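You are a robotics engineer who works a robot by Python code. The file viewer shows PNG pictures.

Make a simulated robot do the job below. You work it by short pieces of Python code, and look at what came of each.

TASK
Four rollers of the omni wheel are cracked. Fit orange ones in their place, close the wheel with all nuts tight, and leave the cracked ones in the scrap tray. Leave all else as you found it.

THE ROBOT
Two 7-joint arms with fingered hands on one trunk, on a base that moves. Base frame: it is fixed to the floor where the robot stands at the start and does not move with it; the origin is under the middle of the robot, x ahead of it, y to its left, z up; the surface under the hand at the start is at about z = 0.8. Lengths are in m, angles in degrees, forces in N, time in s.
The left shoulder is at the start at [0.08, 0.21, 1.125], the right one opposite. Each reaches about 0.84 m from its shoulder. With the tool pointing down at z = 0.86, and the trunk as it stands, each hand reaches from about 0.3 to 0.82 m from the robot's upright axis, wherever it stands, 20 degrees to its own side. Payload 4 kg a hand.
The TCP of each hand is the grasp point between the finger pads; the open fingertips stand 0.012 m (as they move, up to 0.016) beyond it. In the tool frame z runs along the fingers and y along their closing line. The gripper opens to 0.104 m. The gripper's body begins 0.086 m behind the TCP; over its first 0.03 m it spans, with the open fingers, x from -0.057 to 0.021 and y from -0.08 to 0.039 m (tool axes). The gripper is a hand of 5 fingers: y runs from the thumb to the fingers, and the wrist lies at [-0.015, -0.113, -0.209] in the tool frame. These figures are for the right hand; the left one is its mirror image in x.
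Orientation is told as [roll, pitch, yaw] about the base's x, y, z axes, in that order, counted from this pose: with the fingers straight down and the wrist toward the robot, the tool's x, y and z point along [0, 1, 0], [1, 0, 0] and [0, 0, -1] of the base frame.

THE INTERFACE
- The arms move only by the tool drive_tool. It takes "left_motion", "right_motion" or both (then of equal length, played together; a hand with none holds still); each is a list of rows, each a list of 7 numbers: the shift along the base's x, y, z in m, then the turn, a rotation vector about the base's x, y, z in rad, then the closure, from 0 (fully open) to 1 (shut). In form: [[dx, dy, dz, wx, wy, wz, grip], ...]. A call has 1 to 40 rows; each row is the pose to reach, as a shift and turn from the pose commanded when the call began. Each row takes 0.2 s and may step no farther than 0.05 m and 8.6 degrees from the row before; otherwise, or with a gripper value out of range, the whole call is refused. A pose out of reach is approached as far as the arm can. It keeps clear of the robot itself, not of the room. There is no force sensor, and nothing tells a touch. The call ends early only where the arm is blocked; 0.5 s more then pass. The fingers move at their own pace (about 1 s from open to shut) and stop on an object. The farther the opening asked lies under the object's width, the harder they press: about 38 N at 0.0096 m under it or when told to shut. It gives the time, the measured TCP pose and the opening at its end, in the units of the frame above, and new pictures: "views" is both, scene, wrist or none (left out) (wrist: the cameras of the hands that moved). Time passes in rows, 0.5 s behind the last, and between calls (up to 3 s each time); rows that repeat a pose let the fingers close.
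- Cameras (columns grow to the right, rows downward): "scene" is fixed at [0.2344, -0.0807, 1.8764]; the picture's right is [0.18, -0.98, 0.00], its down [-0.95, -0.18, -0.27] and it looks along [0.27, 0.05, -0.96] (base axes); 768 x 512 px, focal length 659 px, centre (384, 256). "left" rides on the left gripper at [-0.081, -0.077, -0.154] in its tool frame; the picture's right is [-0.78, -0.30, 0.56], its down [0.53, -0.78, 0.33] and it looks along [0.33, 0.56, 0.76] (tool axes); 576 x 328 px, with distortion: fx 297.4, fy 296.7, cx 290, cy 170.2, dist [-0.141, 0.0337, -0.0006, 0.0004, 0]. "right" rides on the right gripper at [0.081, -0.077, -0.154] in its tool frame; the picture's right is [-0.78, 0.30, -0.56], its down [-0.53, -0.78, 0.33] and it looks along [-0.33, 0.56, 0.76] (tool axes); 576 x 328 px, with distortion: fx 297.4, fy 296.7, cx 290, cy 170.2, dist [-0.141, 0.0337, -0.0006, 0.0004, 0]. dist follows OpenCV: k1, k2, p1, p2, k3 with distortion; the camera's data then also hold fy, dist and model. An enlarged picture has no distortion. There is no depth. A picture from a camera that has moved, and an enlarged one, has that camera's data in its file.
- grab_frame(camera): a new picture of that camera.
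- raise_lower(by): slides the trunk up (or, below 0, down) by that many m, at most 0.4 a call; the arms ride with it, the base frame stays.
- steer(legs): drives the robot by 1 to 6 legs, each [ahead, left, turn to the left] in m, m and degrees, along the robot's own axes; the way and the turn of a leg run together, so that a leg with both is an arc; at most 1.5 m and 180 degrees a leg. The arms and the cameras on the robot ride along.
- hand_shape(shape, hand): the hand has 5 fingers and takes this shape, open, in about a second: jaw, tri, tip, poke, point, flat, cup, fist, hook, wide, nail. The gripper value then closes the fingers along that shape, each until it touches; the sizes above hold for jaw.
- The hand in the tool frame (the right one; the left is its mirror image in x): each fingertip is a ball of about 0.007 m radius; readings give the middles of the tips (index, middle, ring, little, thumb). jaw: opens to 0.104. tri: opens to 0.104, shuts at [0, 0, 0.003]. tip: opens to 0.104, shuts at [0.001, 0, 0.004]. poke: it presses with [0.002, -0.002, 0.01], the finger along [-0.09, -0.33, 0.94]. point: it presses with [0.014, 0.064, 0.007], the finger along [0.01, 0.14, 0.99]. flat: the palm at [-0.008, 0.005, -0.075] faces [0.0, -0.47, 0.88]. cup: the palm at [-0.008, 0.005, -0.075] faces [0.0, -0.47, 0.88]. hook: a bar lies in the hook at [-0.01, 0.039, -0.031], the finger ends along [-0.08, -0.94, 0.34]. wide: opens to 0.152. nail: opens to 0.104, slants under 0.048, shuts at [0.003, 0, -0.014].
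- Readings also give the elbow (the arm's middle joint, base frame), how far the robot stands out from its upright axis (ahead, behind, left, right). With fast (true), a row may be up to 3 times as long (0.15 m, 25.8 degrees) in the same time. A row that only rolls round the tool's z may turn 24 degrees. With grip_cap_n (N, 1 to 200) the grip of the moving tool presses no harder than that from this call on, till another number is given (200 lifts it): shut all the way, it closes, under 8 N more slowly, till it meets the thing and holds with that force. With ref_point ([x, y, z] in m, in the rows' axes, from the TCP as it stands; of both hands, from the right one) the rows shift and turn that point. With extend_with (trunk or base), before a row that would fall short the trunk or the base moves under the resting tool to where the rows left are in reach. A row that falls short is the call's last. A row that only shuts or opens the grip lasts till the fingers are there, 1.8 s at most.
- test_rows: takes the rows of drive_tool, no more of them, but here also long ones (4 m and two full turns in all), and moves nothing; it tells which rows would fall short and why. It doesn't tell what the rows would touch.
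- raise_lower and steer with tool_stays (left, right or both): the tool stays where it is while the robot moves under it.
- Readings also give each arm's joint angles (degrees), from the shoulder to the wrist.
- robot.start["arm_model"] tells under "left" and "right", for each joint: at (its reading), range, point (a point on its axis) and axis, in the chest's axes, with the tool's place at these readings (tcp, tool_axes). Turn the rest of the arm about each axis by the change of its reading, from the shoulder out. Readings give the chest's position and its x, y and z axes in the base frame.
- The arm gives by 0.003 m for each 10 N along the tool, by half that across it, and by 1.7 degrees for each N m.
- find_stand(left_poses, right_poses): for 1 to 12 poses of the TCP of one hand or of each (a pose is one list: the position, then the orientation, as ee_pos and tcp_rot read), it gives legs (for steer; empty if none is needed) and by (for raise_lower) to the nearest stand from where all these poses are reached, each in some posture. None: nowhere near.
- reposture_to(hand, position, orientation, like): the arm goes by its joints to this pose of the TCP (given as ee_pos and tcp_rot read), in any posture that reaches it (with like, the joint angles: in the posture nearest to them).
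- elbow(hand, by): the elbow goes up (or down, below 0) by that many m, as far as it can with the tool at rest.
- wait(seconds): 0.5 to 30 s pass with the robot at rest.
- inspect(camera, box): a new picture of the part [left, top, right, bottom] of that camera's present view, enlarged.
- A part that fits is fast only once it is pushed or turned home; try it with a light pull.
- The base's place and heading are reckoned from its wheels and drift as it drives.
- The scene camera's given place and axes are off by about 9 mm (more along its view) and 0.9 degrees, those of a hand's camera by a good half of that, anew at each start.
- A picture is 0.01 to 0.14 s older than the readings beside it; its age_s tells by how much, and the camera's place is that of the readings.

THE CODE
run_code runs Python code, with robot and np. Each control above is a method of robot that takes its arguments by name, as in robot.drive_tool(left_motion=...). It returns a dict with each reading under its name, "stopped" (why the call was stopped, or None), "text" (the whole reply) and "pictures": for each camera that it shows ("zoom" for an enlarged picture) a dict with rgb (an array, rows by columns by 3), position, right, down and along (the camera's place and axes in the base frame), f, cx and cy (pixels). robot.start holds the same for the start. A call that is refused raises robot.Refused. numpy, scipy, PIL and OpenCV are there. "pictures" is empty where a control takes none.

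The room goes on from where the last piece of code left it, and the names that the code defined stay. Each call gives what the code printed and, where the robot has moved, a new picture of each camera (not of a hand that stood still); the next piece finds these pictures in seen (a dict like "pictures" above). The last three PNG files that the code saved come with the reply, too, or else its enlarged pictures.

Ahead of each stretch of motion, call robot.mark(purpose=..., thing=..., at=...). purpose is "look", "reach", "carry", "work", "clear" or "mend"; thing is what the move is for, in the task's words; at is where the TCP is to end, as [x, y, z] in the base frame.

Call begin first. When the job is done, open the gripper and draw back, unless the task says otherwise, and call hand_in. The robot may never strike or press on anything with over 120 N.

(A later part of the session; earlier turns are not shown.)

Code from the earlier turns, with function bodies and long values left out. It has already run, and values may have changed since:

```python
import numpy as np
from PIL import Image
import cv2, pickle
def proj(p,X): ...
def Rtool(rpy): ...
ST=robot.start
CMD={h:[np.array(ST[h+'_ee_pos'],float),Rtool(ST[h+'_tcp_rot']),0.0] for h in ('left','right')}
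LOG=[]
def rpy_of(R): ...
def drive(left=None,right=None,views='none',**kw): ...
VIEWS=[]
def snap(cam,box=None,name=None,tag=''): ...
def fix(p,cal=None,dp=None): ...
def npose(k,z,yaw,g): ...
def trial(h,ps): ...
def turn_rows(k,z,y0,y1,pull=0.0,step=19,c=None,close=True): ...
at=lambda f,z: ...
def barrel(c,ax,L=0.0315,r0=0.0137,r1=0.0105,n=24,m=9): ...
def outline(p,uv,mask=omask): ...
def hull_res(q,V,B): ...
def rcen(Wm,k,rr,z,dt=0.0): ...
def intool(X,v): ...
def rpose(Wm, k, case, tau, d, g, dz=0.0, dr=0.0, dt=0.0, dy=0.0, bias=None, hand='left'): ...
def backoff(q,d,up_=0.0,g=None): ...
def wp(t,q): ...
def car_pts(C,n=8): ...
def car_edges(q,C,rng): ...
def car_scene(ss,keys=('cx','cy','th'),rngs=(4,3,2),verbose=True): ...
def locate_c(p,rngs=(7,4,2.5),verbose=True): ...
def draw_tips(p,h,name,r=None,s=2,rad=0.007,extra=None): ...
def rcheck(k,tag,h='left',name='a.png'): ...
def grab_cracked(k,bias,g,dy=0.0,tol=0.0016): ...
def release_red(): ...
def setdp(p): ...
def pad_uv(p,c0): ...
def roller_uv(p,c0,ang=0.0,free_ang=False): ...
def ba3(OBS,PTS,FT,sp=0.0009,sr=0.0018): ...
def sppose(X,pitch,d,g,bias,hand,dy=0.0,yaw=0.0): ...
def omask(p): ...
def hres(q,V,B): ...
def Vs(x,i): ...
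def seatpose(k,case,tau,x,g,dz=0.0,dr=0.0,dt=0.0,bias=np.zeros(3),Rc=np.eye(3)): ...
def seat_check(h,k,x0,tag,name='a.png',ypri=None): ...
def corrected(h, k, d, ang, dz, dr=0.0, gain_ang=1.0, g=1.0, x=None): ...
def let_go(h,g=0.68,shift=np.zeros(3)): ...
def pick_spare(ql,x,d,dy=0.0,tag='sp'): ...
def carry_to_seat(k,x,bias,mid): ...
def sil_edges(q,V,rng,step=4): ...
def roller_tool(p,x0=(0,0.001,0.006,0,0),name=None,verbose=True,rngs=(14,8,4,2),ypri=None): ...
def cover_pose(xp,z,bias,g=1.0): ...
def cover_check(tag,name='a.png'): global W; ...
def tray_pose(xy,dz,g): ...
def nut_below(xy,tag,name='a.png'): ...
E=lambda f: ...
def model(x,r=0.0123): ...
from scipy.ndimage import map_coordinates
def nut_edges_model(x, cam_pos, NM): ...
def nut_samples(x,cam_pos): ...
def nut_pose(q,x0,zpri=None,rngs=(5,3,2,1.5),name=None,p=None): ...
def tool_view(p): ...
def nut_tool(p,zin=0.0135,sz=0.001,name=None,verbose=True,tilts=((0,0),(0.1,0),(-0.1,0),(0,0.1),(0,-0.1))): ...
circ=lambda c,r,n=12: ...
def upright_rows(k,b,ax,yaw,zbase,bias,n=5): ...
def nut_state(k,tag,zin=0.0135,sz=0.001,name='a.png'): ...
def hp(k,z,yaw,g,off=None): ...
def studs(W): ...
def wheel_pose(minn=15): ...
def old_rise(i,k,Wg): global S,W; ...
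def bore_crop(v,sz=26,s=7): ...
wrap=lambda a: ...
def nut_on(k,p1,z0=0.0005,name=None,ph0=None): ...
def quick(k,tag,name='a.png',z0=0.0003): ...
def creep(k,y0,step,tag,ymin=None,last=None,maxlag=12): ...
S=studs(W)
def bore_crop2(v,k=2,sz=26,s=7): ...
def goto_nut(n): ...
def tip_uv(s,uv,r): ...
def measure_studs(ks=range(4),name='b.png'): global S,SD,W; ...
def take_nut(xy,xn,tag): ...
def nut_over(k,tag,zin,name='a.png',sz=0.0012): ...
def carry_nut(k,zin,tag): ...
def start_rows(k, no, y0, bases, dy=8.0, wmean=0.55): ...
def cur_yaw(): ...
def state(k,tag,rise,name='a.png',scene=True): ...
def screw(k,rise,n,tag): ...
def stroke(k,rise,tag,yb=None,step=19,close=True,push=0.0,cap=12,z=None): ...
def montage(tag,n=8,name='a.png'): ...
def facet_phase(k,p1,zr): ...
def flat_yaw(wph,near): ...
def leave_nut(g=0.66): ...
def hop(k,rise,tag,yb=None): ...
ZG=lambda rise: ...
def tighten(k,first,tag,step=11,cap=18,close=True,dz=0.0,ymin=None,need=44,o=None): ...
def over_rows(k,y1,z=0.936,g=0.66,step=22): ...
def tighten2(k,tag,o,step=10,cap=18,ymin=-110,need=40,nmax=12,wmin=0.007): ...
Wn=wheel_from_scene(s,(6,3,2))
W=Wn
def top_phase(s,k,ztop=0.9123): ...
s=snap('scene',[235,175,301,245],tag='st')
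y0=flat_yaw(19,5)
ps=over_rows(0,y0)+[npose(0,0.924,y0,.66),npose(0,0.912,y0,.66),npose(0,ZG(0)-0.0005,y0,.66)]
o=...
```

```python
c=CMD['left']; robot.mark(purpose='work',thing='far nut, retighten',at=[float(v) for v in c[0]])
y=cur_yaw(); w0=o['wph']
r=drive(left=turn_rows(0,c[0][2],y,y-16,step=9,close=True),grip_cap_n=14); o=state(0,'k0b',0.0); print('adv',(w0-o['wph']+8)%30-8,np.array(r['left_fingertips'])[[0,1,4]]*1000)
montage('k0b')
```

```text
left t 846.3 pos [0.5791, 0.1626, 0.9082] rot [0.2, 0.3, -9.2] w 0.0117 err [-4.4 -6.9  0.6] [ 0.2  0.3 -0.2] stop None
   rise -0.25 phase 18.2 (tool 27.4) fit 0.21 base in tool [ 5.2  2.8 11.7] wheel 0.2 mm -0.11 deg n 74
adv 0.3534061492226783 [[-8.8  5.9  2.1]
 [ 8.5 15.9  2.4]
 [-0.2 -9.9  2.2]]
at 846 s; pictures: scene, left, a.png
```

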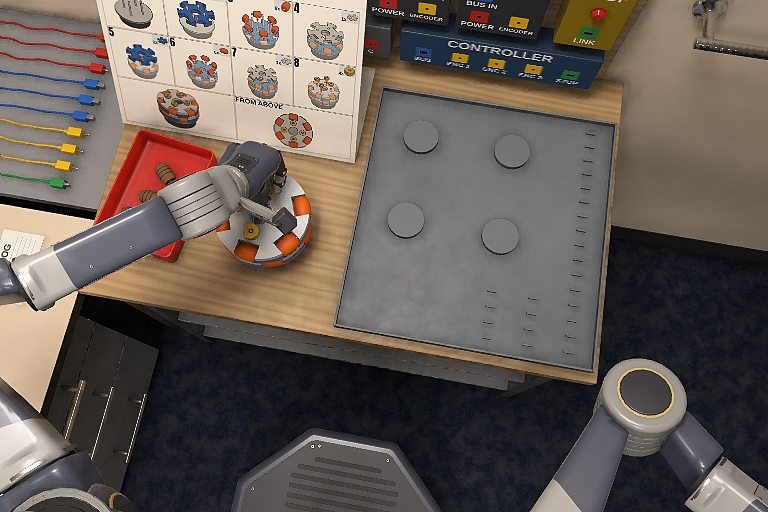

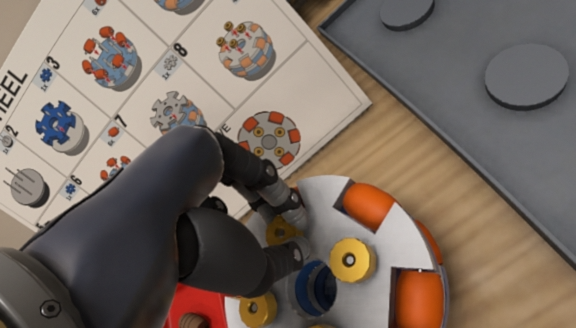

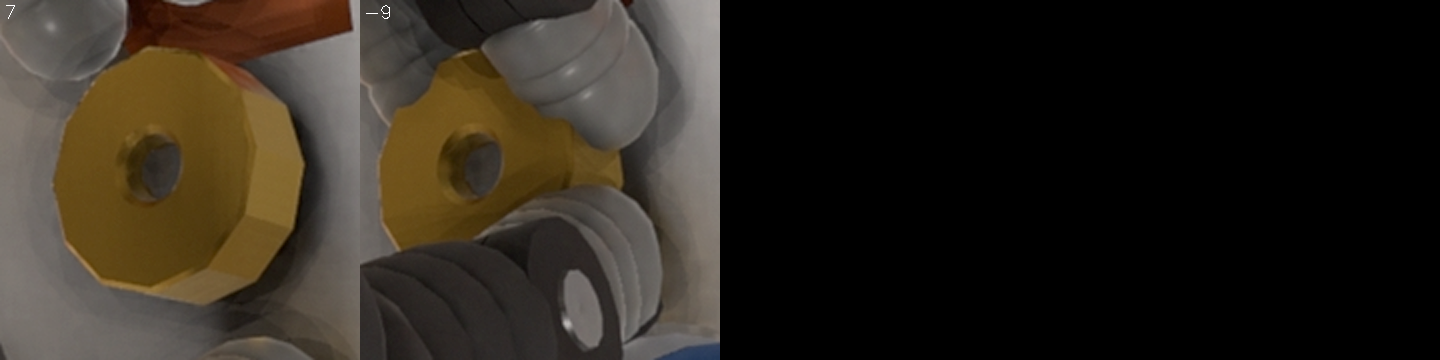

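```python
prev=None
for l in LOG:
    if l['time']<200 and l['left_grip_width']<0.027 and l['left_ee_pos'][2]>0.9 and l['left_ee_pos'][2]<0.92: print(l['time'],l['left_ee_pos'],l['left_tcp_rot'][2],l['left_grip_width'],(np.array(l['left_fingertips'])[[0,1,4],:2]*1000).round(1).tolist())
print(ST['text'][:900])
print([ (l['time'],l['text'].split('\n')[0][:150]) for l in LOG if not l['text'].startswith('time')][-10:])
print([k for k in ST])
```

```text
8.1 [0.5348, 0.1836, 0.907] -120.0 0.0105 [[-10.4, 12.1], [8.0, 4.2], [4.4, -2.2]]
9.9 [0.5325, 0.1836, 0.9095] -60.0 0.0022 [[-9.7, 8.1], [8.2, 8.5], [9.4, 2.7]]
12.5 [0.524, 0.1891, 0.909] -59.8 0.0241 [[-9.7, 14.7], [9.2, 17.1], [-1.5, -17.2]]
14.4 [0.5268, 0.1839, 0.9081] 30.0 0.0228 [[-8.1, 12.8], [9.0, 18.3], [-1.2, -16.0]]
16.2 [0.5308, 0.1891, 0.9095] 120.5 0.0203 [[-8.7, 13.9], [7.3, 18.1], [-2.4, -14.8]]
24.8 [0.5272, 0.1896, 0.9097] 120.7 0.0168 [[-9.0, 15.6], [9.0, 14.7], [0.8, -16.7]]
25.5 [0.5266, 0.189, 0.9111] 120.2 0.0153 [[-9.2, 15.3], [9.0, 14.7], [0.8, -16.7]]
34.4 [0.527, 0.1888, 0.9103] 120.2 0.0154 [[-9.4, 13.7], [9.2, 15.0], [0.8, -17.6]]
43.1 [0.5249, 0.1868, 0.9118] 119.8 0.0165 [[-8.7, 16.3], [8.7, 13.1], [0.9, -17.1]]
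51.6 [0.5265, 0.1883, 0.9117] 119.8 0.0169 [[-7.8, 16.1], [7.9, 15.3], [-0.7, -17.3]]
60.1 [0.526, 0.1898, 0.9132] 120.1 0.0174 [[-9.4, 13.7], [9.0, 15.1], [-1.1, -17.6]]
68.5 [0.5269, 0.1889, 0.9169] 120.0 0.018 [[-9.0, 16.3], [10.1, 14.2], [0.1, -17.2]]
86.1 [0.5623, 0.152, 0.9087] -89.8 0.0176 [[-8.8, 16.0], [8.5, 14.2], [1.9, -16.7]]
89.2 [0.5594, 0.1463, 0.909] 122.0 0.0108 [[-8.3, 13.4], [9.5, 9.3], [4.2, -10.9]]
98.1 [0.5611, 0.15, 0.9114] 121.7 0.0186 [[-7.7, 16.7], [8.6, 14.7], [0.5, -15.9]]
107.1 [0.56, 0.148, 0.9111] 121.9 0.0161 [[-7.7, 16.7], [7.4, 14.6], [0.3, -15.4]]
115.8 [0.5621, 0.1511, 0.9113] 122.3 0.0158 [[-8.4, 14.0], [8.3, 15.2], [0.0, -18.2]]
124.9 [0.5604, 0.1514, 0.9121] 122.1 0.0167 [[-8.4, 14.0], [8.3, 15.2], [1.1, -17.1]]
133.6 [0.5612, 0.1508, 0.9154] 121.9 0.0174 [[-8.2, 15.5], [8.3, 15.2], [0.2, -17.8]]
151.7 [0.5985, 0.1846, 0.9085] 111.9 0.0174 [[-8.7, 14.0], [10.0, 14.8], [1.4, -16.5]]
159.8 [0.5999, 0.1849, 0.909] 112.1 0.016 [[-9.7, 15.0], [9.6, 15.0], [1.2, -15.7]]
166.7 [0.6005, 0.1861, 0.9088] 112.0 0.0178 [[-9.7, 15.0], [10.0, 16.2], [0.4, -16.2]]
175.0 [0.599, 0.1836, 0.9088] 112.1 0.0176 [[-8.5, 15.2], [9.2, 14.6], [1.1, -16.6]]
183.3 [0.599, 0.1849, 0.9106] 111.8 0.0178 [[-7.4, 14.3], [9.4, 14.8], [1.0, -17.2]]
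191.4 [0.6002, 0.1858, 0.9114] 112.0 0.0167 [[-8.9, 14.3], [9.3, 16.5], [1.0, -17.2]]
199.6 [0.5998, 0.1849, 0.9151] 112.2 0.0159 [[-9.5, 14.6], [8.1, 15.8], [0.6, -16.3]]
time: 846.3
left_ee_pos: [0.5791, 0.1626, 0.9082]
left_tcp_rot: [0.2, 0.3, -9.2]
left_grip_width: 0.0117
left_shape: tri
left_fingertips: [[-0.0088, 0.0059, 0.0021], [0.0085, 0.0159, 0.0024], [0.0251, -0.0067, -0.0583], [0.0355, -0.0082, -0.0636], [-0.0002, -0.0099, 0.0022]]
left_joint angles: [43.2, 97.7, -99.5, 91.6, 70.1, -53.1, 49.3]
left_elbow: [0.2836, 0.4277, 1.1715]
right_ee_pos: [0.2181, -0.7216, 0.9785]
right_tcp_rot: [0.1, -10.0, -72.1]
right_grip_width: 0.032
right_shape: tri
right_fingertips: [[0.0072, 0.0232, 0.0032], [-0.0089, 0.0236, 0.0048], [-0.0244, -0.0069, -0.0557], [-0.0358, -0.009, -0.0622], [0.0001, -0.0261, 0.0027]]
right_joint angles: [34.8, 79.5, 71.6, 93.2, -43.2, -78.4, -50.2]
right_elbow: [0.3328, -0.3636, 1.0675]
left joints allow a turn about the tool's z of: [130.0, -140.0]
trunk travel left (down, up): [-0.501, 0.339]
robot x, y, heading: [0.0004, 0.0001
[]
['stopped', 'text', 'time', 'left_ee_pos', 'left_tcp_rot', 'left_grip_width', 'left_shape', 'left_fingertips', 'left_joint angles', 'left_elbow', 'right_ee_pos', 'right_tcp_rot', 'right_grip_width', 'right_shape', 'right_fingertips', 'right_joint angles', 'right_elbow', "left joints allow a turn about the tool's z of", 'trunk travel left (down, up)', 'robot x, y, heading', 'stands out', 'chest position', 'chest axes', 'pictures']
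at 846 s; pictures: none, as the robot has not moved
```

```python
res,o=tighten2(0,'k0b',o,nmax=1,need=40,wmin=0.006,step=10,cap=14); print(res); montage('k0b')
```

```text
left t 847.0 pos [0.5792, 0.1613, 0.9075] rot [0.0, -0.1, -19.3] w 0.009 err [-4.1 -8.4 -0.1] [-0.  -0.1 -0.3] stop None
   rise -0.16 phase 8.3 (tool 27.6) fit 0.33 base in tool [ 7.3  1.5 10.5] wheel 0.3 mm -0.05 deg n 87
     yaw -19 nut advanced 10.0 sum 10.0 tips [[-7.8, 2.8, 2.2], [9.5, 14.8, 3.2], [-6.0, -5.2, 1.7]]
n
at 847 s; pictures: scene, left, a.png
```

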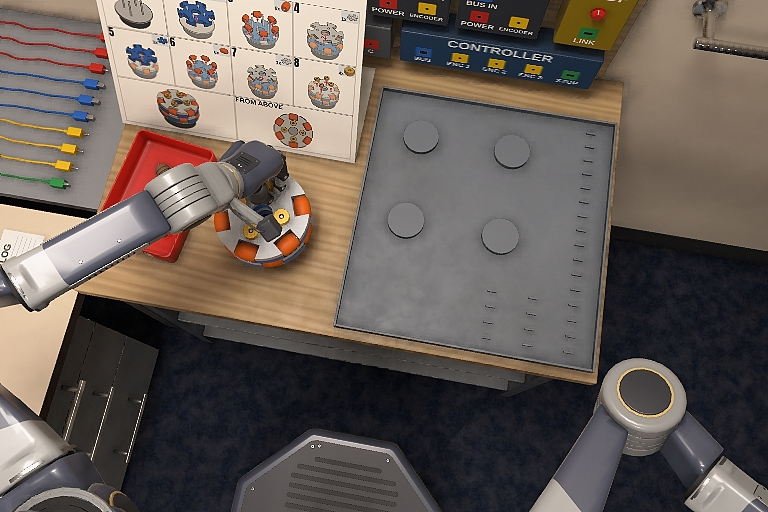

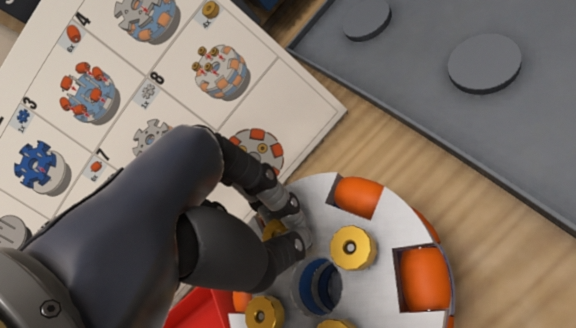

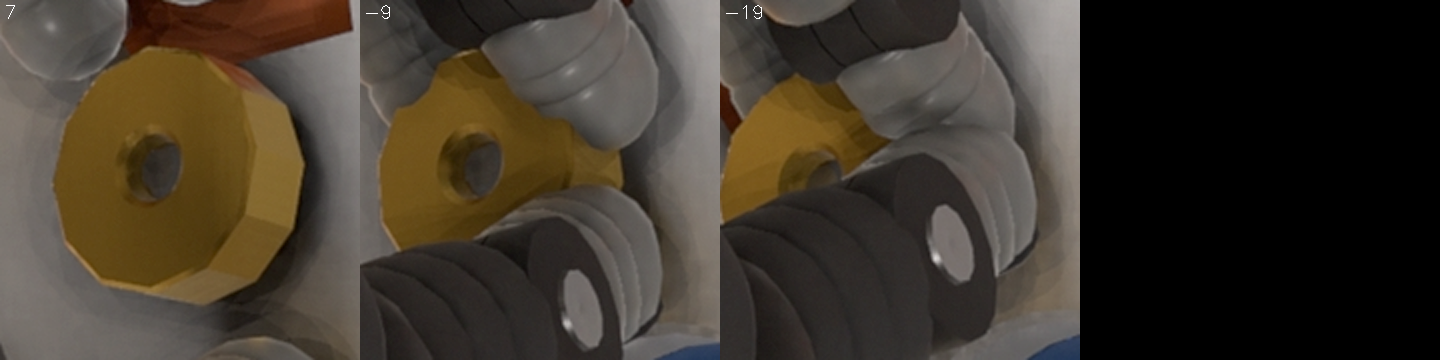

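```python
c=CMD['left']; robot.mark(purpose='clear',thing='far nut',at=[float(v) for v in c[0]])
r=drive(left=[[c[0],c[1],0.66]],grip_cap_n=10)
o=state(0,'k0b',0.0,name='b.png'); print(np.array(r['left_fingertips'])[[0,1,4]]*1000); montage('k0b')
```

```text
left t 848.4 pos [0.5834, 0.1673, 0.9081] rot [0.0, -0.2, -19.0] w 0.0364 err [ 0.1 -2.4  0.5] [-0.1 -0.2  0. ] stop None
   rise -0.23 phase 21.4 (tool 10.4) fit 0.15 base in tool [ 1.1 -0.1 11.8] wheel 0.2 mm -0.04 deg n 90
[[ -9.1  25.8   3.9]
 [  8.6  24.2   3.8]
 [ -0.3 -26.3   3. ]]
at 848 s; pictures: scene, left, b.png, a.png
```

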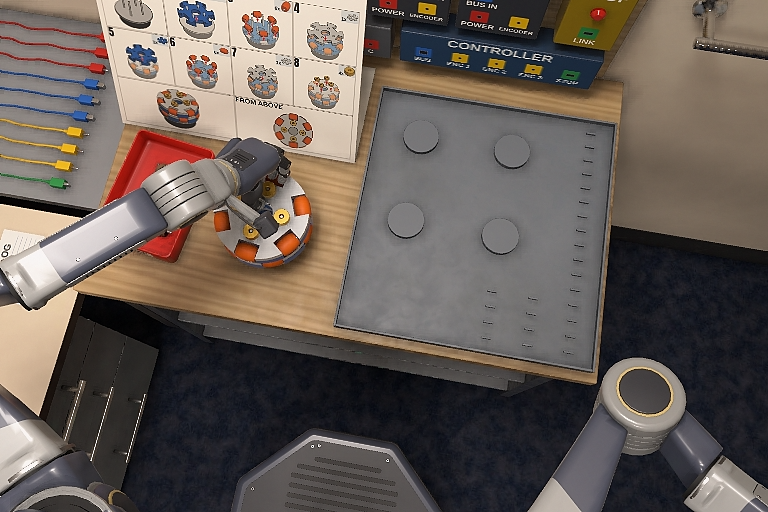

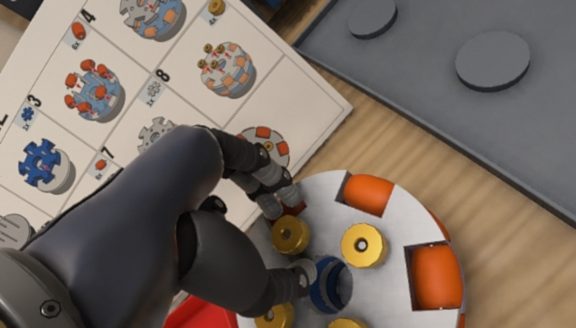

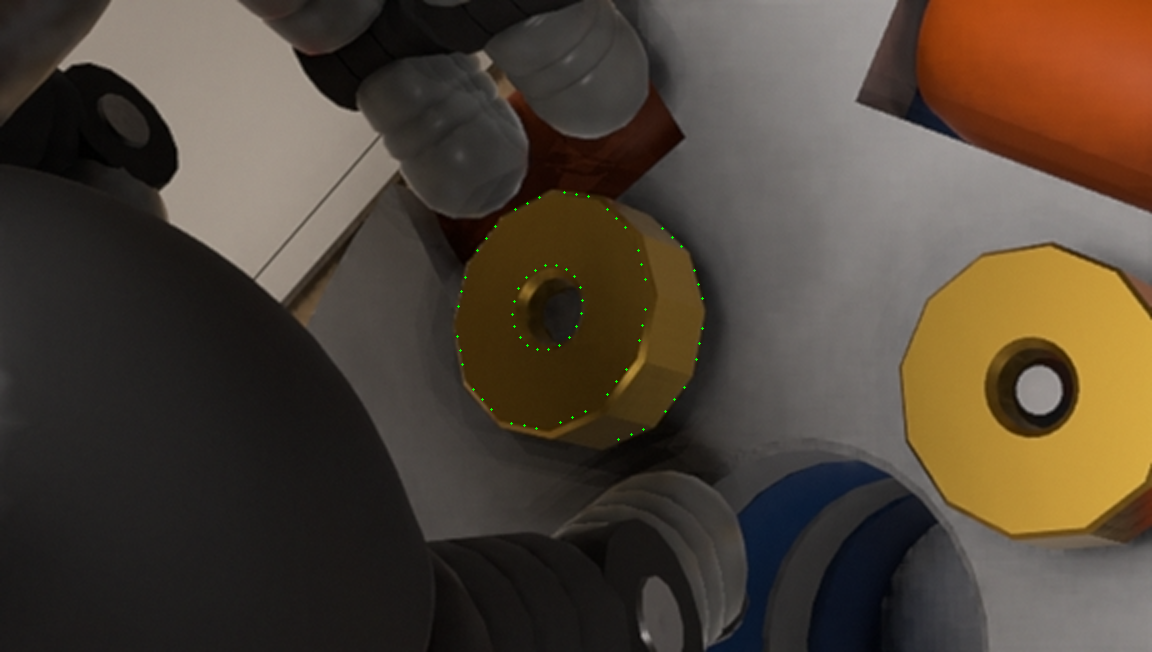

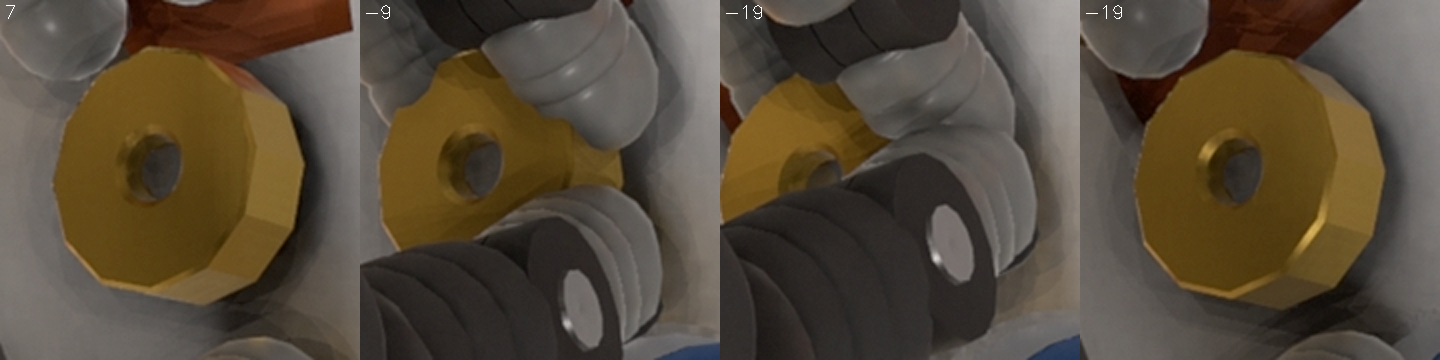

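```python
from collections import OrderedDict
T=OrderedDict()
for v in VIEWS:
    if v['cam']=='left' and 930<v['f']<945: T.setdefault(v['tag'],[]).append(v['id'])
print({k:(len(v),v[0],v[-1]) for k,v in T.items()})
p=snap('left',[262,207,318,263],name='b.png',tag='bz'); print(p['f'],p['rgb'].shape)
im=np.clip((p['rgb']/255.)**0.6*400,0,255).astype(np.uint8); Image.fromarray(cv2.resize(im,None,fx=2,fy=2,interpolation=cv2.INTER_CUBIC)).save('b.png')
```

```text
{'n2f': (1, 29, 29), 'n2g': (1, 32, 32), 'n2h': (1, 36, 36), 'n2i': (1, 39, 39), 'n2j': (1, 42, 42), 'n2k': (1, 45, 45), 'n2l': (1, 47, 47), 'n2m': (1, 50, 50), 'n2n': (1, 52, 52), 'n2_4': (1, 54, 54), 'n2_5': (1, 56, 56), 'n2_6': (1, 58, 58), 'n2_7': (1, 61, 61), 'n2up': (1, 64, 64), 't1': (1, 68, 68), 't2': (12, 74, 419), 'n3a': (1, 77, 77), 'n3b': (1, 81, 81), 'n3_1': (1, 83, 83), 'n3_2': (1, 85, 85), 'n3_3': (1, 87, 87), 'n3_4': (1, 90, 90), 'n3_5': (1, 92, 92), 'n3_6': (1, 94, 94), 'n3up': (2, 96, 97), 'n0a': (1, 101, 101), 'n0_1': (1, 104, 104), 'n0_2': (1, 106, 106), 'n0_3': (1, 108, 108), 'n0_4': (1, 110, 110), 'n0_5': (1, 112, 112), 'n0_6': (1, 114, 114), 'n0_7': (1, 116, 116), 'n0up': (2, 118, 119), 'n1a': (1, 122, 122), 'n1_1': (2, 125, 134), 'n1_2': (2, 127, 137), 'n1b': (1, 132, 132), 'n1_3': (1, 140, 140), 'n1_4': (1, 143, 143), 'n1_5': (1, 146, 146), 'n1_6': (1, 149, 149), 'n1_7': (1, 152, 152), 'n1_8': (1, 155, 155), 'n1up': (1, 156, 156), 'n1dn': (1, 157, 157), 'sp2b': (1, 235, 235), 's5a': (2, 237, 240), 's5b': (1, 243, 243), 's5c': (1, 248, 248), 'sp1': (1, 253, 253), 'sp1c': (1, 254, 254), 's0a': (1, 256, 256), 's0b': (1, 259, 259), 's0c': (1, 262, 262), 's0d': (1, 268, 268), 's0e': (1, 271, 271), 's0f': (1, 276, 276), 's0g': (1, 280, 280), 's0h': (1, 284, 284), 'sp3': (1, 290, 290), 'sp3c': (1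, 291, 291), 'sp3d': (1, 292, 292), 's2a': (1, 294, 294), 's2b': (1, 297, 297), 's2c': (1, 300, 300), 's2d': (1, 303, 303), 'nC': (1, 330, 330), 'm2a': (1, 332, 332), 'm2b': (1, 334, 334), 'm2c': (2, 336, 338), 'm2d': (1, 340, 340), 'm2e': (1, 350, 350), 'm2f': (1, 352, 352), 'm2g': (1, 354, 354), 'm2h': (1, 356, 356), 'm2i': (1, 358, 358), 'm2j': (1, 361, 361), 'm2_0': (1, 364, 364), 'm2o_0': (1, 367, 367), 'm2_1': (1, 369, 369), 'm2o_1': (1, 372, 372), 'm2_2': (1, 374, 374), 'm2o_2': (1, 377, 377), 'm2_3': (1, 379, 379), 'm2o_3': (1, 382, 382), 'm2_4': (1, 384, 384), 'm2o_4': (1, 387, 387), 't2o': (1, 422, 422), 't2b': (2, 425, 428), 't2c': (3, 431, 437), 't2d': (4, 440, 449), 't2e': (3, 452, 458), 't2f': (4, 461, 470), 'nB': (1, 481, 481), 'm0a': (1, 483, 483), 'm0b': (1, 485, 485), 'm0c': (1, 487, 487), 'm0d': (1, 489, 489), 'm0e': (1, 492, 492), 'm0f': (2, 495, 501), 'm0fo': (2, 498, 504), 'm0g': (3, 507, 519), 'm0go': (3, 510, 522), 'm0h': (1, 525, 525), 'm0ho': (1, 528, 528), 't0': (7, 531, 549), 't0b': (7, 552, 570), 't0co': (1, 573, 573), 't0c': (4, 576, 585), 'nD': (1, 592, 592), 'm1a': (1, 594, 594), 'm1b': (1, 596, 596), 'm1c': (1, 598, 598), 'm1d': (1, 600, 600), 'm1e': (1, 603, 603), 'm1f': (2, 606, 612), 'm1fo': (2, 609, 615), 'm1g': (4, 618, 636), 'm1go': (4, 621, 639), 't1x': (9, 642, 666), 't1co': (1, 669, 669), 't1c': (5, 672, 684), 't1d': (3, 687, 693), 'nA': (1, 699, 699), 'm3a': (1, 701, 701), 'm3b': (1, 703, 703), 'm3c': (1, 705, 705), 'm3d': (1, 707, 707), 'm3e': (1, 710, 710), 'm3f': (2, 713, 719), 'm3fo': (2, 716, 722), 'm3g': (4, 725, 743), 'm3go': (4, 728, 746), 't3': (6, 749, 764), 'k2b': (10, 770, 798), 'k2c': (6, 801, 816), 'k0b': (4, 824, 833)}
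1685.6 (326, 576, 3)
at 848 s; pictures: b.png
```

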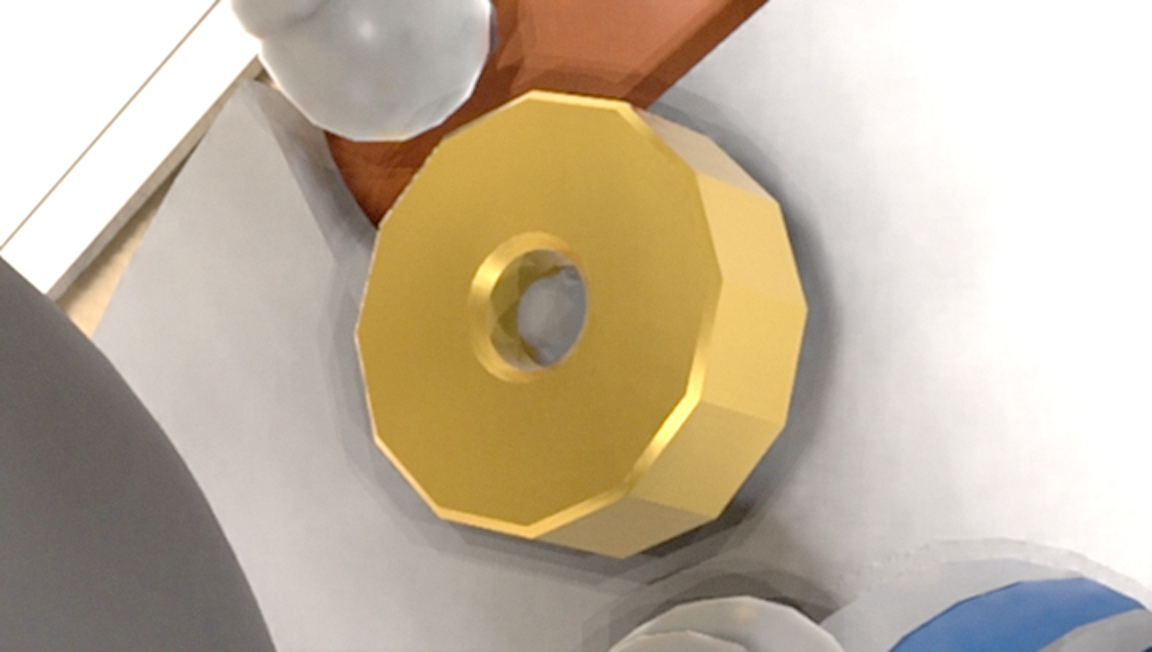

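```python
ids=[29,77,101,122, 470,585,693,764, 770,801,824,833]
ims=[]
for i in ids:
    v=VIEWS[i]
    try:
        im=bore_crop(v); g=im.astype(np.float32); c=g[90:280,90:290]; lo,hi=np.percentile(c,1),np.percentile(c,97); im=np.clip((g-lo)/(hi-lo)*235,0,255).astype(np.uint8)
        cv2.putText(im,'%d yaw %d'%(i,rpy_of(v['Rt'])[2]),(4,350),0,0.6,(255,255,255),1)
    except Exception as e: print(i,e); im=np.zeros((364,364,3),np.uint8)
    ims.append(im)
Image.fromarray(np.vstack([np.hstack(ims[i:i+4]) for i in range(0,len(ims),4)])).save('a.png')
```

```text
at 848 s; pictures: a.png
```

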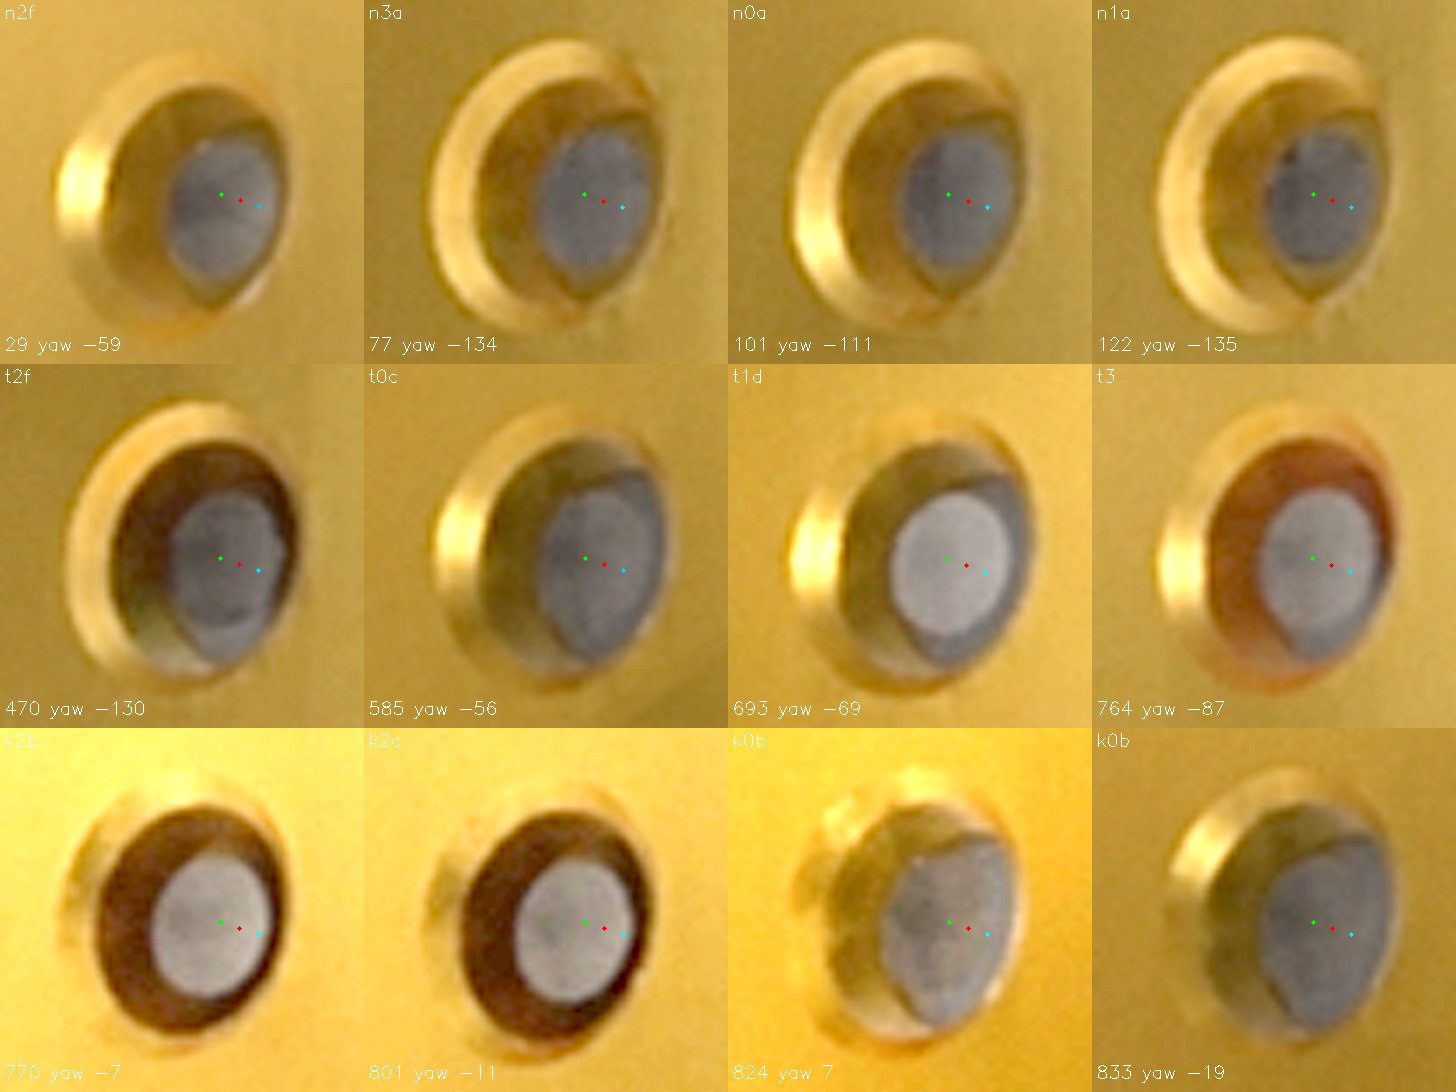

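```python
c=CMD['left']; robot.mark(purpose='work',thing='far nut, retighten',at=[float(v) for v in c[0]])
r=drive(left=[[c[0],c[1],1.0]],grip_cap_n=7.5); o=state(0,'k0c',0.0,name='b.png'); print(np.array(r['left_fingertips'])[[0,1,4]]*1000)
```

```text
left t 849.7 pos [0.5816, 0.1655, 0.9093] rot [0.0, -0.1, -19.2] w 0.0112 err [-1.7 -4.2  1.7] [-0.  -0.1 -0.2] stop None
   rise 0.30 phase 28.0 (tool 17.2) fit 0.12 base in tool [ 3.3  0.4 12.2] wheel 0.3 mm -0.06 deg n 87
[[ -8.9   9.1   5.6]
 [  8.7  17.2   3.7]
 [  0.  -15.8   2.6]]
at 850 s; pictures: scene, left, b.png
```

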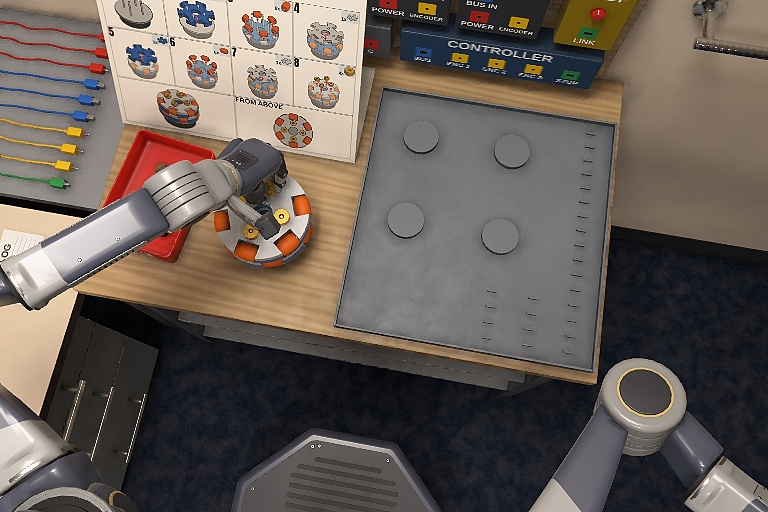

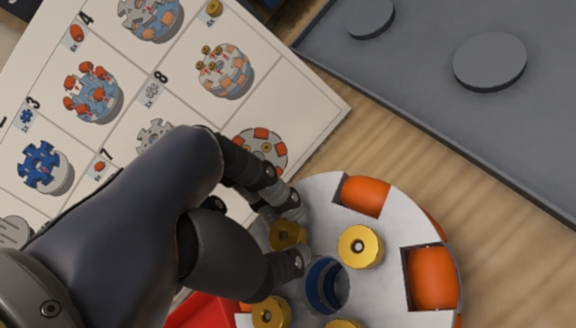

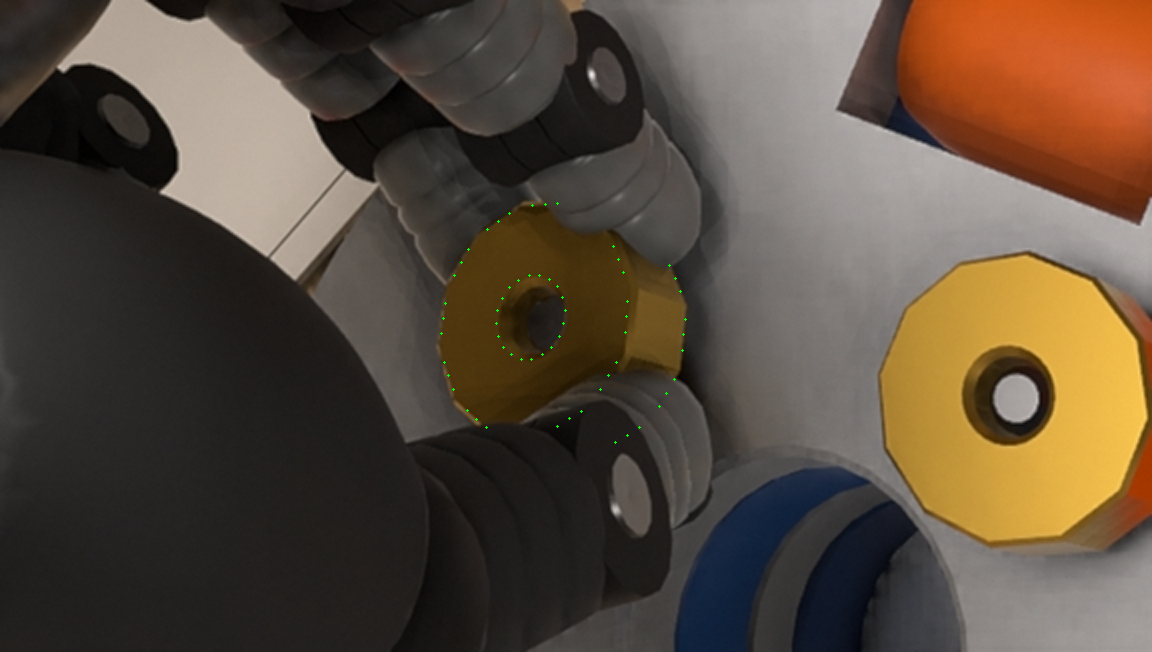

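```python
COR=np.zeros(3)
def tstep(k,tag,o,step=10,cap=10,tx=-0.0005,gain=0.6,lim=0.004):
    global COR
    c=CMD['left']; y=cur_yaw()-step; R=Rtool((0,0,y))
    if o['cost']<0.26:
        e=np.clip(np.array([o['b'][0]-tx,o['b'][1]-0.001,0])*gain,-0.0025,0.0025); COR=COR+c[1]@e; COR[2]=0
        n=np.linalg.norm(COR); COR=COR*min(1,lim/max(n,1e-9))
    p=npose(k,c[0][2],y,1.0); p[0]=p[0]+COR
    r=drive(left=[p],grip_cap_n=cap); o2=state(k,tag,0.0); tp=np.array(r['left_fingertips'])*1000
    o2['adv']=(o['wph']-o2['wph']+8)%30-8; o2['tp']=tp
    print('     yaw',round(y),'nut advanced',round(o2['adv'],1),'tips',tp[[0,1,4],:2].round(1).tolist(),'COR',(COR*1000).round(1))
    return o2
for i in range(2):
    o=tstep(0,'k0c',o)
    if o['dS']>0.002 or abs(o['tp'][4,0]-o['b'][0]*1000)>7: break
montage('k0c')
```

```text
Traceback (most recent call last):
  File "code225", line 14, in <module>
    o=tstep(0,'k0c',o)
  File "code225", line 9, in tstep
    r=drive(left=[p],grip_cap_n=cap); o2=state(k,tag,0.0); tp=np.array(r['left_fingertips'])*1000
  File "code8", line 32, in drive
    r=upd(robot.drive_tool(views=views,**a,**kw))
          ~~~~~~~~~~~~~~~~^^^^^^^^^^^^^^^^^^^^^^
Refused: row 1 steps farther than a row can; nothing moved
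at 850 s; pictures: scene
```

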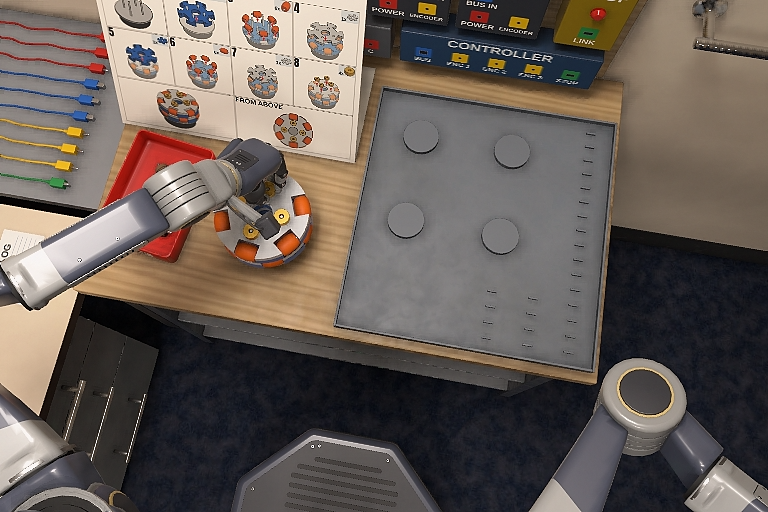

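```python
COR=np.zeros(3)
for i in range(2):
    o=tstep(0,'k0c',o,step=8.4)
    if o['dS']>0.002 or abs(o['tp'][4,0]-o['b'][0]*1000)>7: break
montage('k0c')
```

```text
left t 850.8 pos [0.5813, 0.1682, 0.9096] rot [-0.4, -0.1, -27.6] w 0.0086 err [-2.4 -3.9  2. ] [-0.4  0.1 -0.2] stop None
   rise -0.53 phase 27.0 (tool 24.6) fit 0.19 base in tool [ 2.2  1.4 12.5] wheel 0.5 mm -0.16 deg n 91
     yaw -27 nut advanced 1.0 tips [[-8.9, 9.4], [9.3, 13.0], [-1.9, -12.9]] COR [0.4 2.3 0. ]
left t 851.7 pos [0.5833, 0.1688, 0.9088] rot [-0.3, -0.2, -36.0] w 0.0086 err [-1.3 -4.8  1.2] [-0.4  0.  -0.2] stop None
   rise -0.55 phase 24.8 (tool 0.8) fit 0.17 base in tool [ 0.9  0.9 12.6] wheel 0.5 mm -0.22 deg n 90
     yaw -36 nut advanced 2.3 tips [[-9.9, 8.4], [8.9, 11.2], [-1.9, -12.9]] COR [1.4 3.6 0. ]
at 852 s; pictures: scene, left, a.png
```

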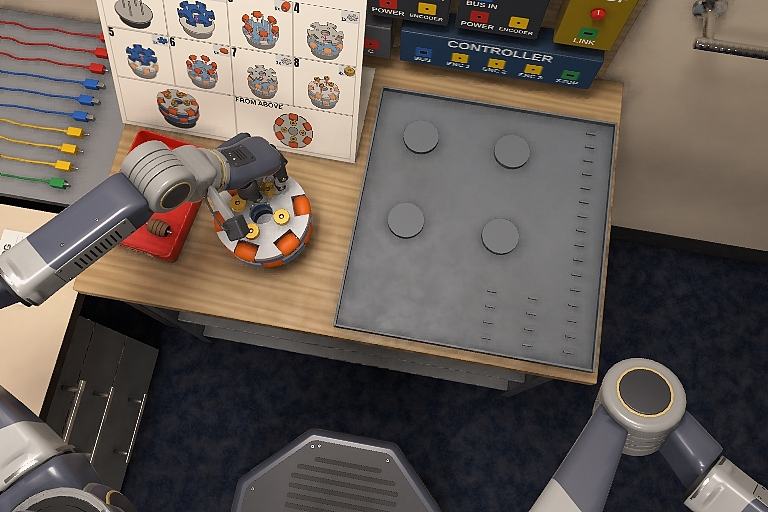

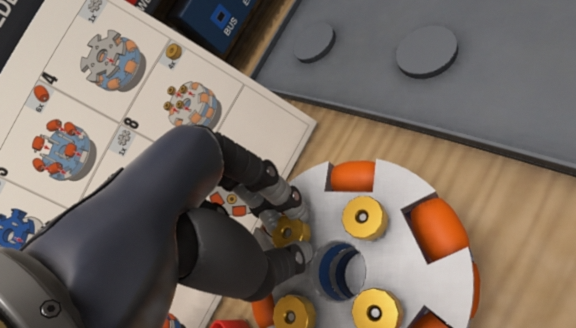

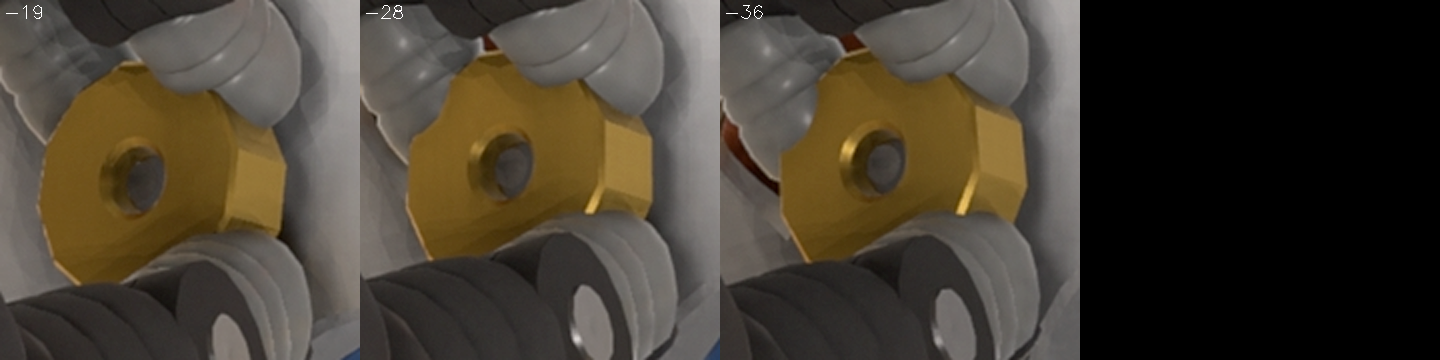

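```python
for i in range(3):
    o=tstep(0,'k0c',o,step=8.4,cap=12,lim=0.005)
    if o['dS']>0.002 or abs(o['tp'][4,0]-o['b'][0]*1000)>7: break
montage('k0c')
```

```text
left t 852.2 pos [0.5814, 0.1702, 0.9102] rot [-0.2, 0.0, -44.1] w 0.0089 err [-3.5 -4.3  2.6] [-0.1  0.1  0.1] stop None
   rise -0.30 phase 29.2 (tool 13.3) fit 0.22 base in tool [ 0.2  1.7 12.8] wheel 0.6 mm -0.28 deg n 84
     yaw -44 nut advanced -4.4 tips [[-11.3, 10.3], [9.7, 11.1], [-3.1, -12.2]] COR [1.8 4.3 0. ]
left t 852.7 pos [0.5817, 0.1706, 0.9102] rot [0.1, -0.4, -52.6] w 0.0088 err [-3.8 -4.1  2.6] [-0.3 -0.3  0. ] stop None
   rise -0.42 phase 12.7 (tool 5.3) fit 0.19 base in tool [-0.2  1.8 13. ] wheel 0.6 mm -0.36 deg n 101
     yaw -53 nut advanced 16.5 tips [[-10.4, 11.0], [9.7, 11.1], [-3.6, -12.1]] COR [2.4 4.3 0. ]
left t 853.4 pos [0.5819, 0.1705, 0.9111] rot [-0.4, -0.4, -61.0] w 0.0088 err [-4.1 -4.2  3.5] [-0.5  0.2 -0. ] stop None
   rise -0.33 phase 5.0 (tool 6.0) fit 0.20 base in tool [-0.3  1.9 12.9] wheel 0.7 mm -0.43 deg n 102
     yaw -61 nut advanced 7.6 tips [[-10.4, 11.0], [9.7, 11.1], [-3.6, -12.1]] COR [2.8 4.1 0. ]
at 853 s; pictures: scene, left, a.png
```

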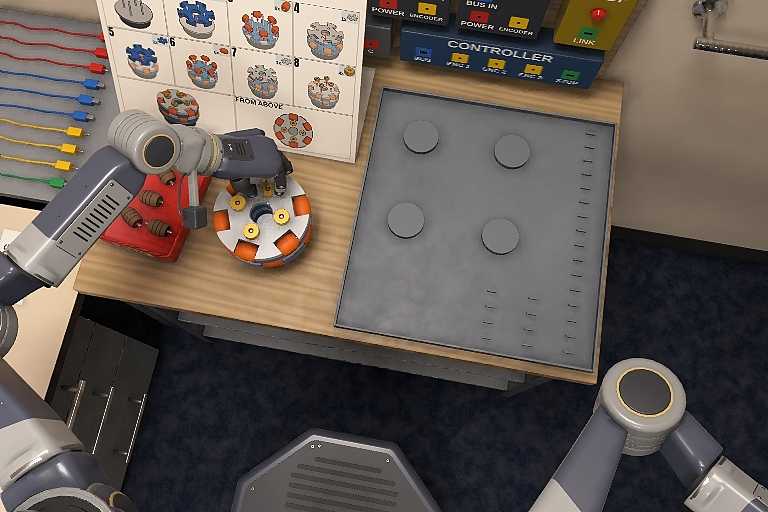

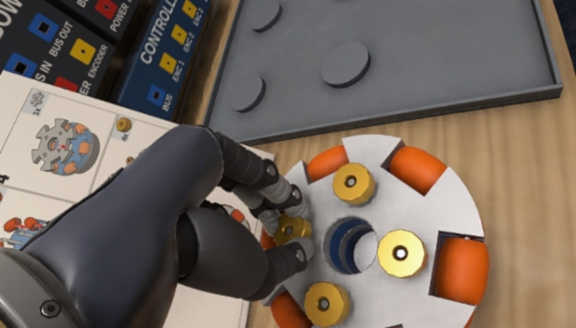

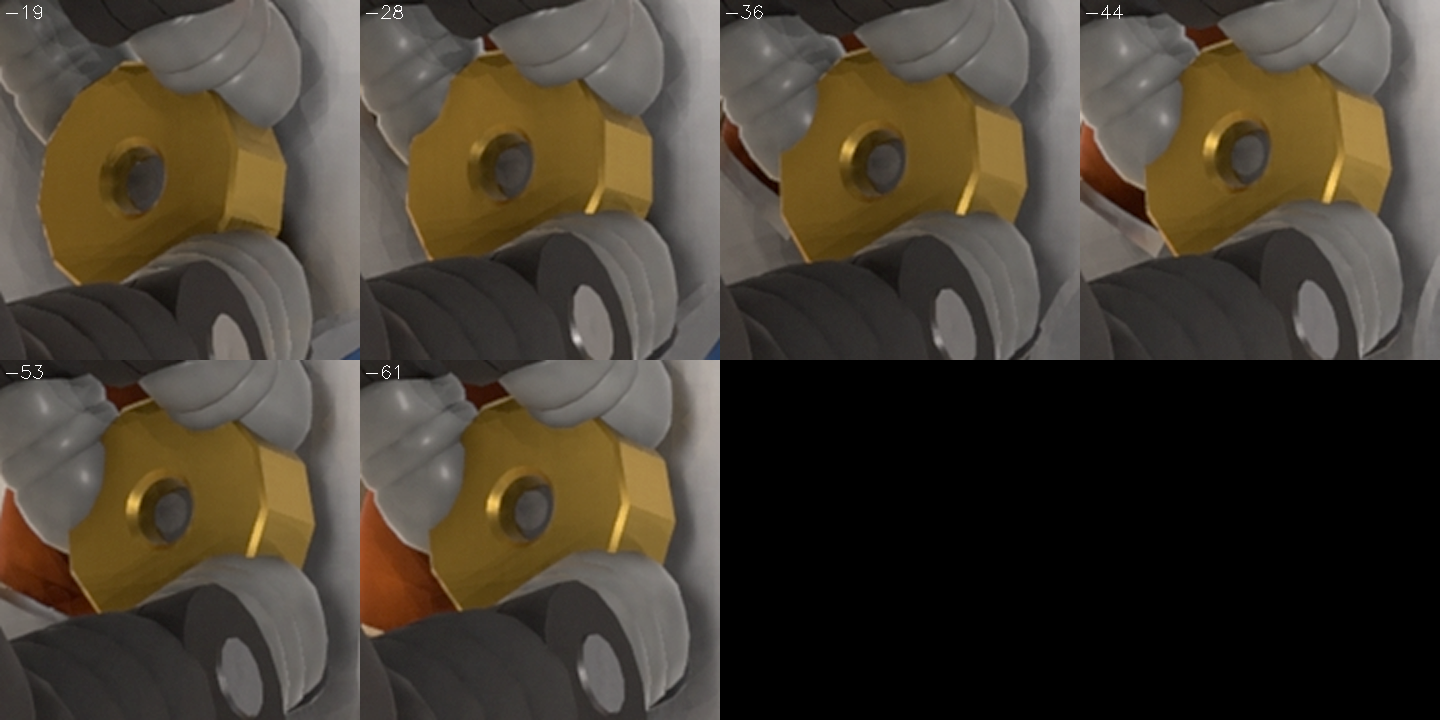

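```python
H=[]
for i in range(6):
    if cur_yaw()-8.4<-118: break
    o=tstep(0,'k0c',o,step=8.4,cap=12,lim=0.005); H.append(o['adv'])
    if o['dS']>0.002 or abs(o['tp'][4,0]-o['b'][0]*1000)>7 or (len(H)>=2 and sum(H[-2:])<4): break
montage('k0c')
```

```text
left t 854.2 pos [0.582, 0.1708, 0.9113] rot [-0.4, -0.1, -69.2] w 0.008 err [-4.4 -3.6  3.7] [-0.2  0.3  0.2] stop None
   rise -0.51 phase 8.5 (tool 17.7) fit 0.18 base in tool [-0.1  2.4 13.3] wheel 0.8 mm -0.55 deg n 106
     yaw -69 nut advanced -3.5 tips [[-10.4, 11.0], [9.7, 11.1], [-4.4, -10.4]] COR [3.2 3.7 0. ]
left t 854.7 pos [0.583, 0.171, 0.909] rot [-0.3, -0.4, -77.9] w 0.0079 err [-3.9 -2.9  1.4] [-0.5  0.2 -0.1] stop None
   rise -0.49 phase 1.1 (tool 19.0) fit 0.14 base in tool [-0.8  2.  13.3] wheel 0.8 mm -0.62 deg n 107
     yaw -78 nut advanced 7.4 tips [[-11.0, 11.8], [9.9, 9.9], [-6.0, -10.9]] COR [3.7 3.  0. ]
at 855 s; pictures: scene, left, a.png
```

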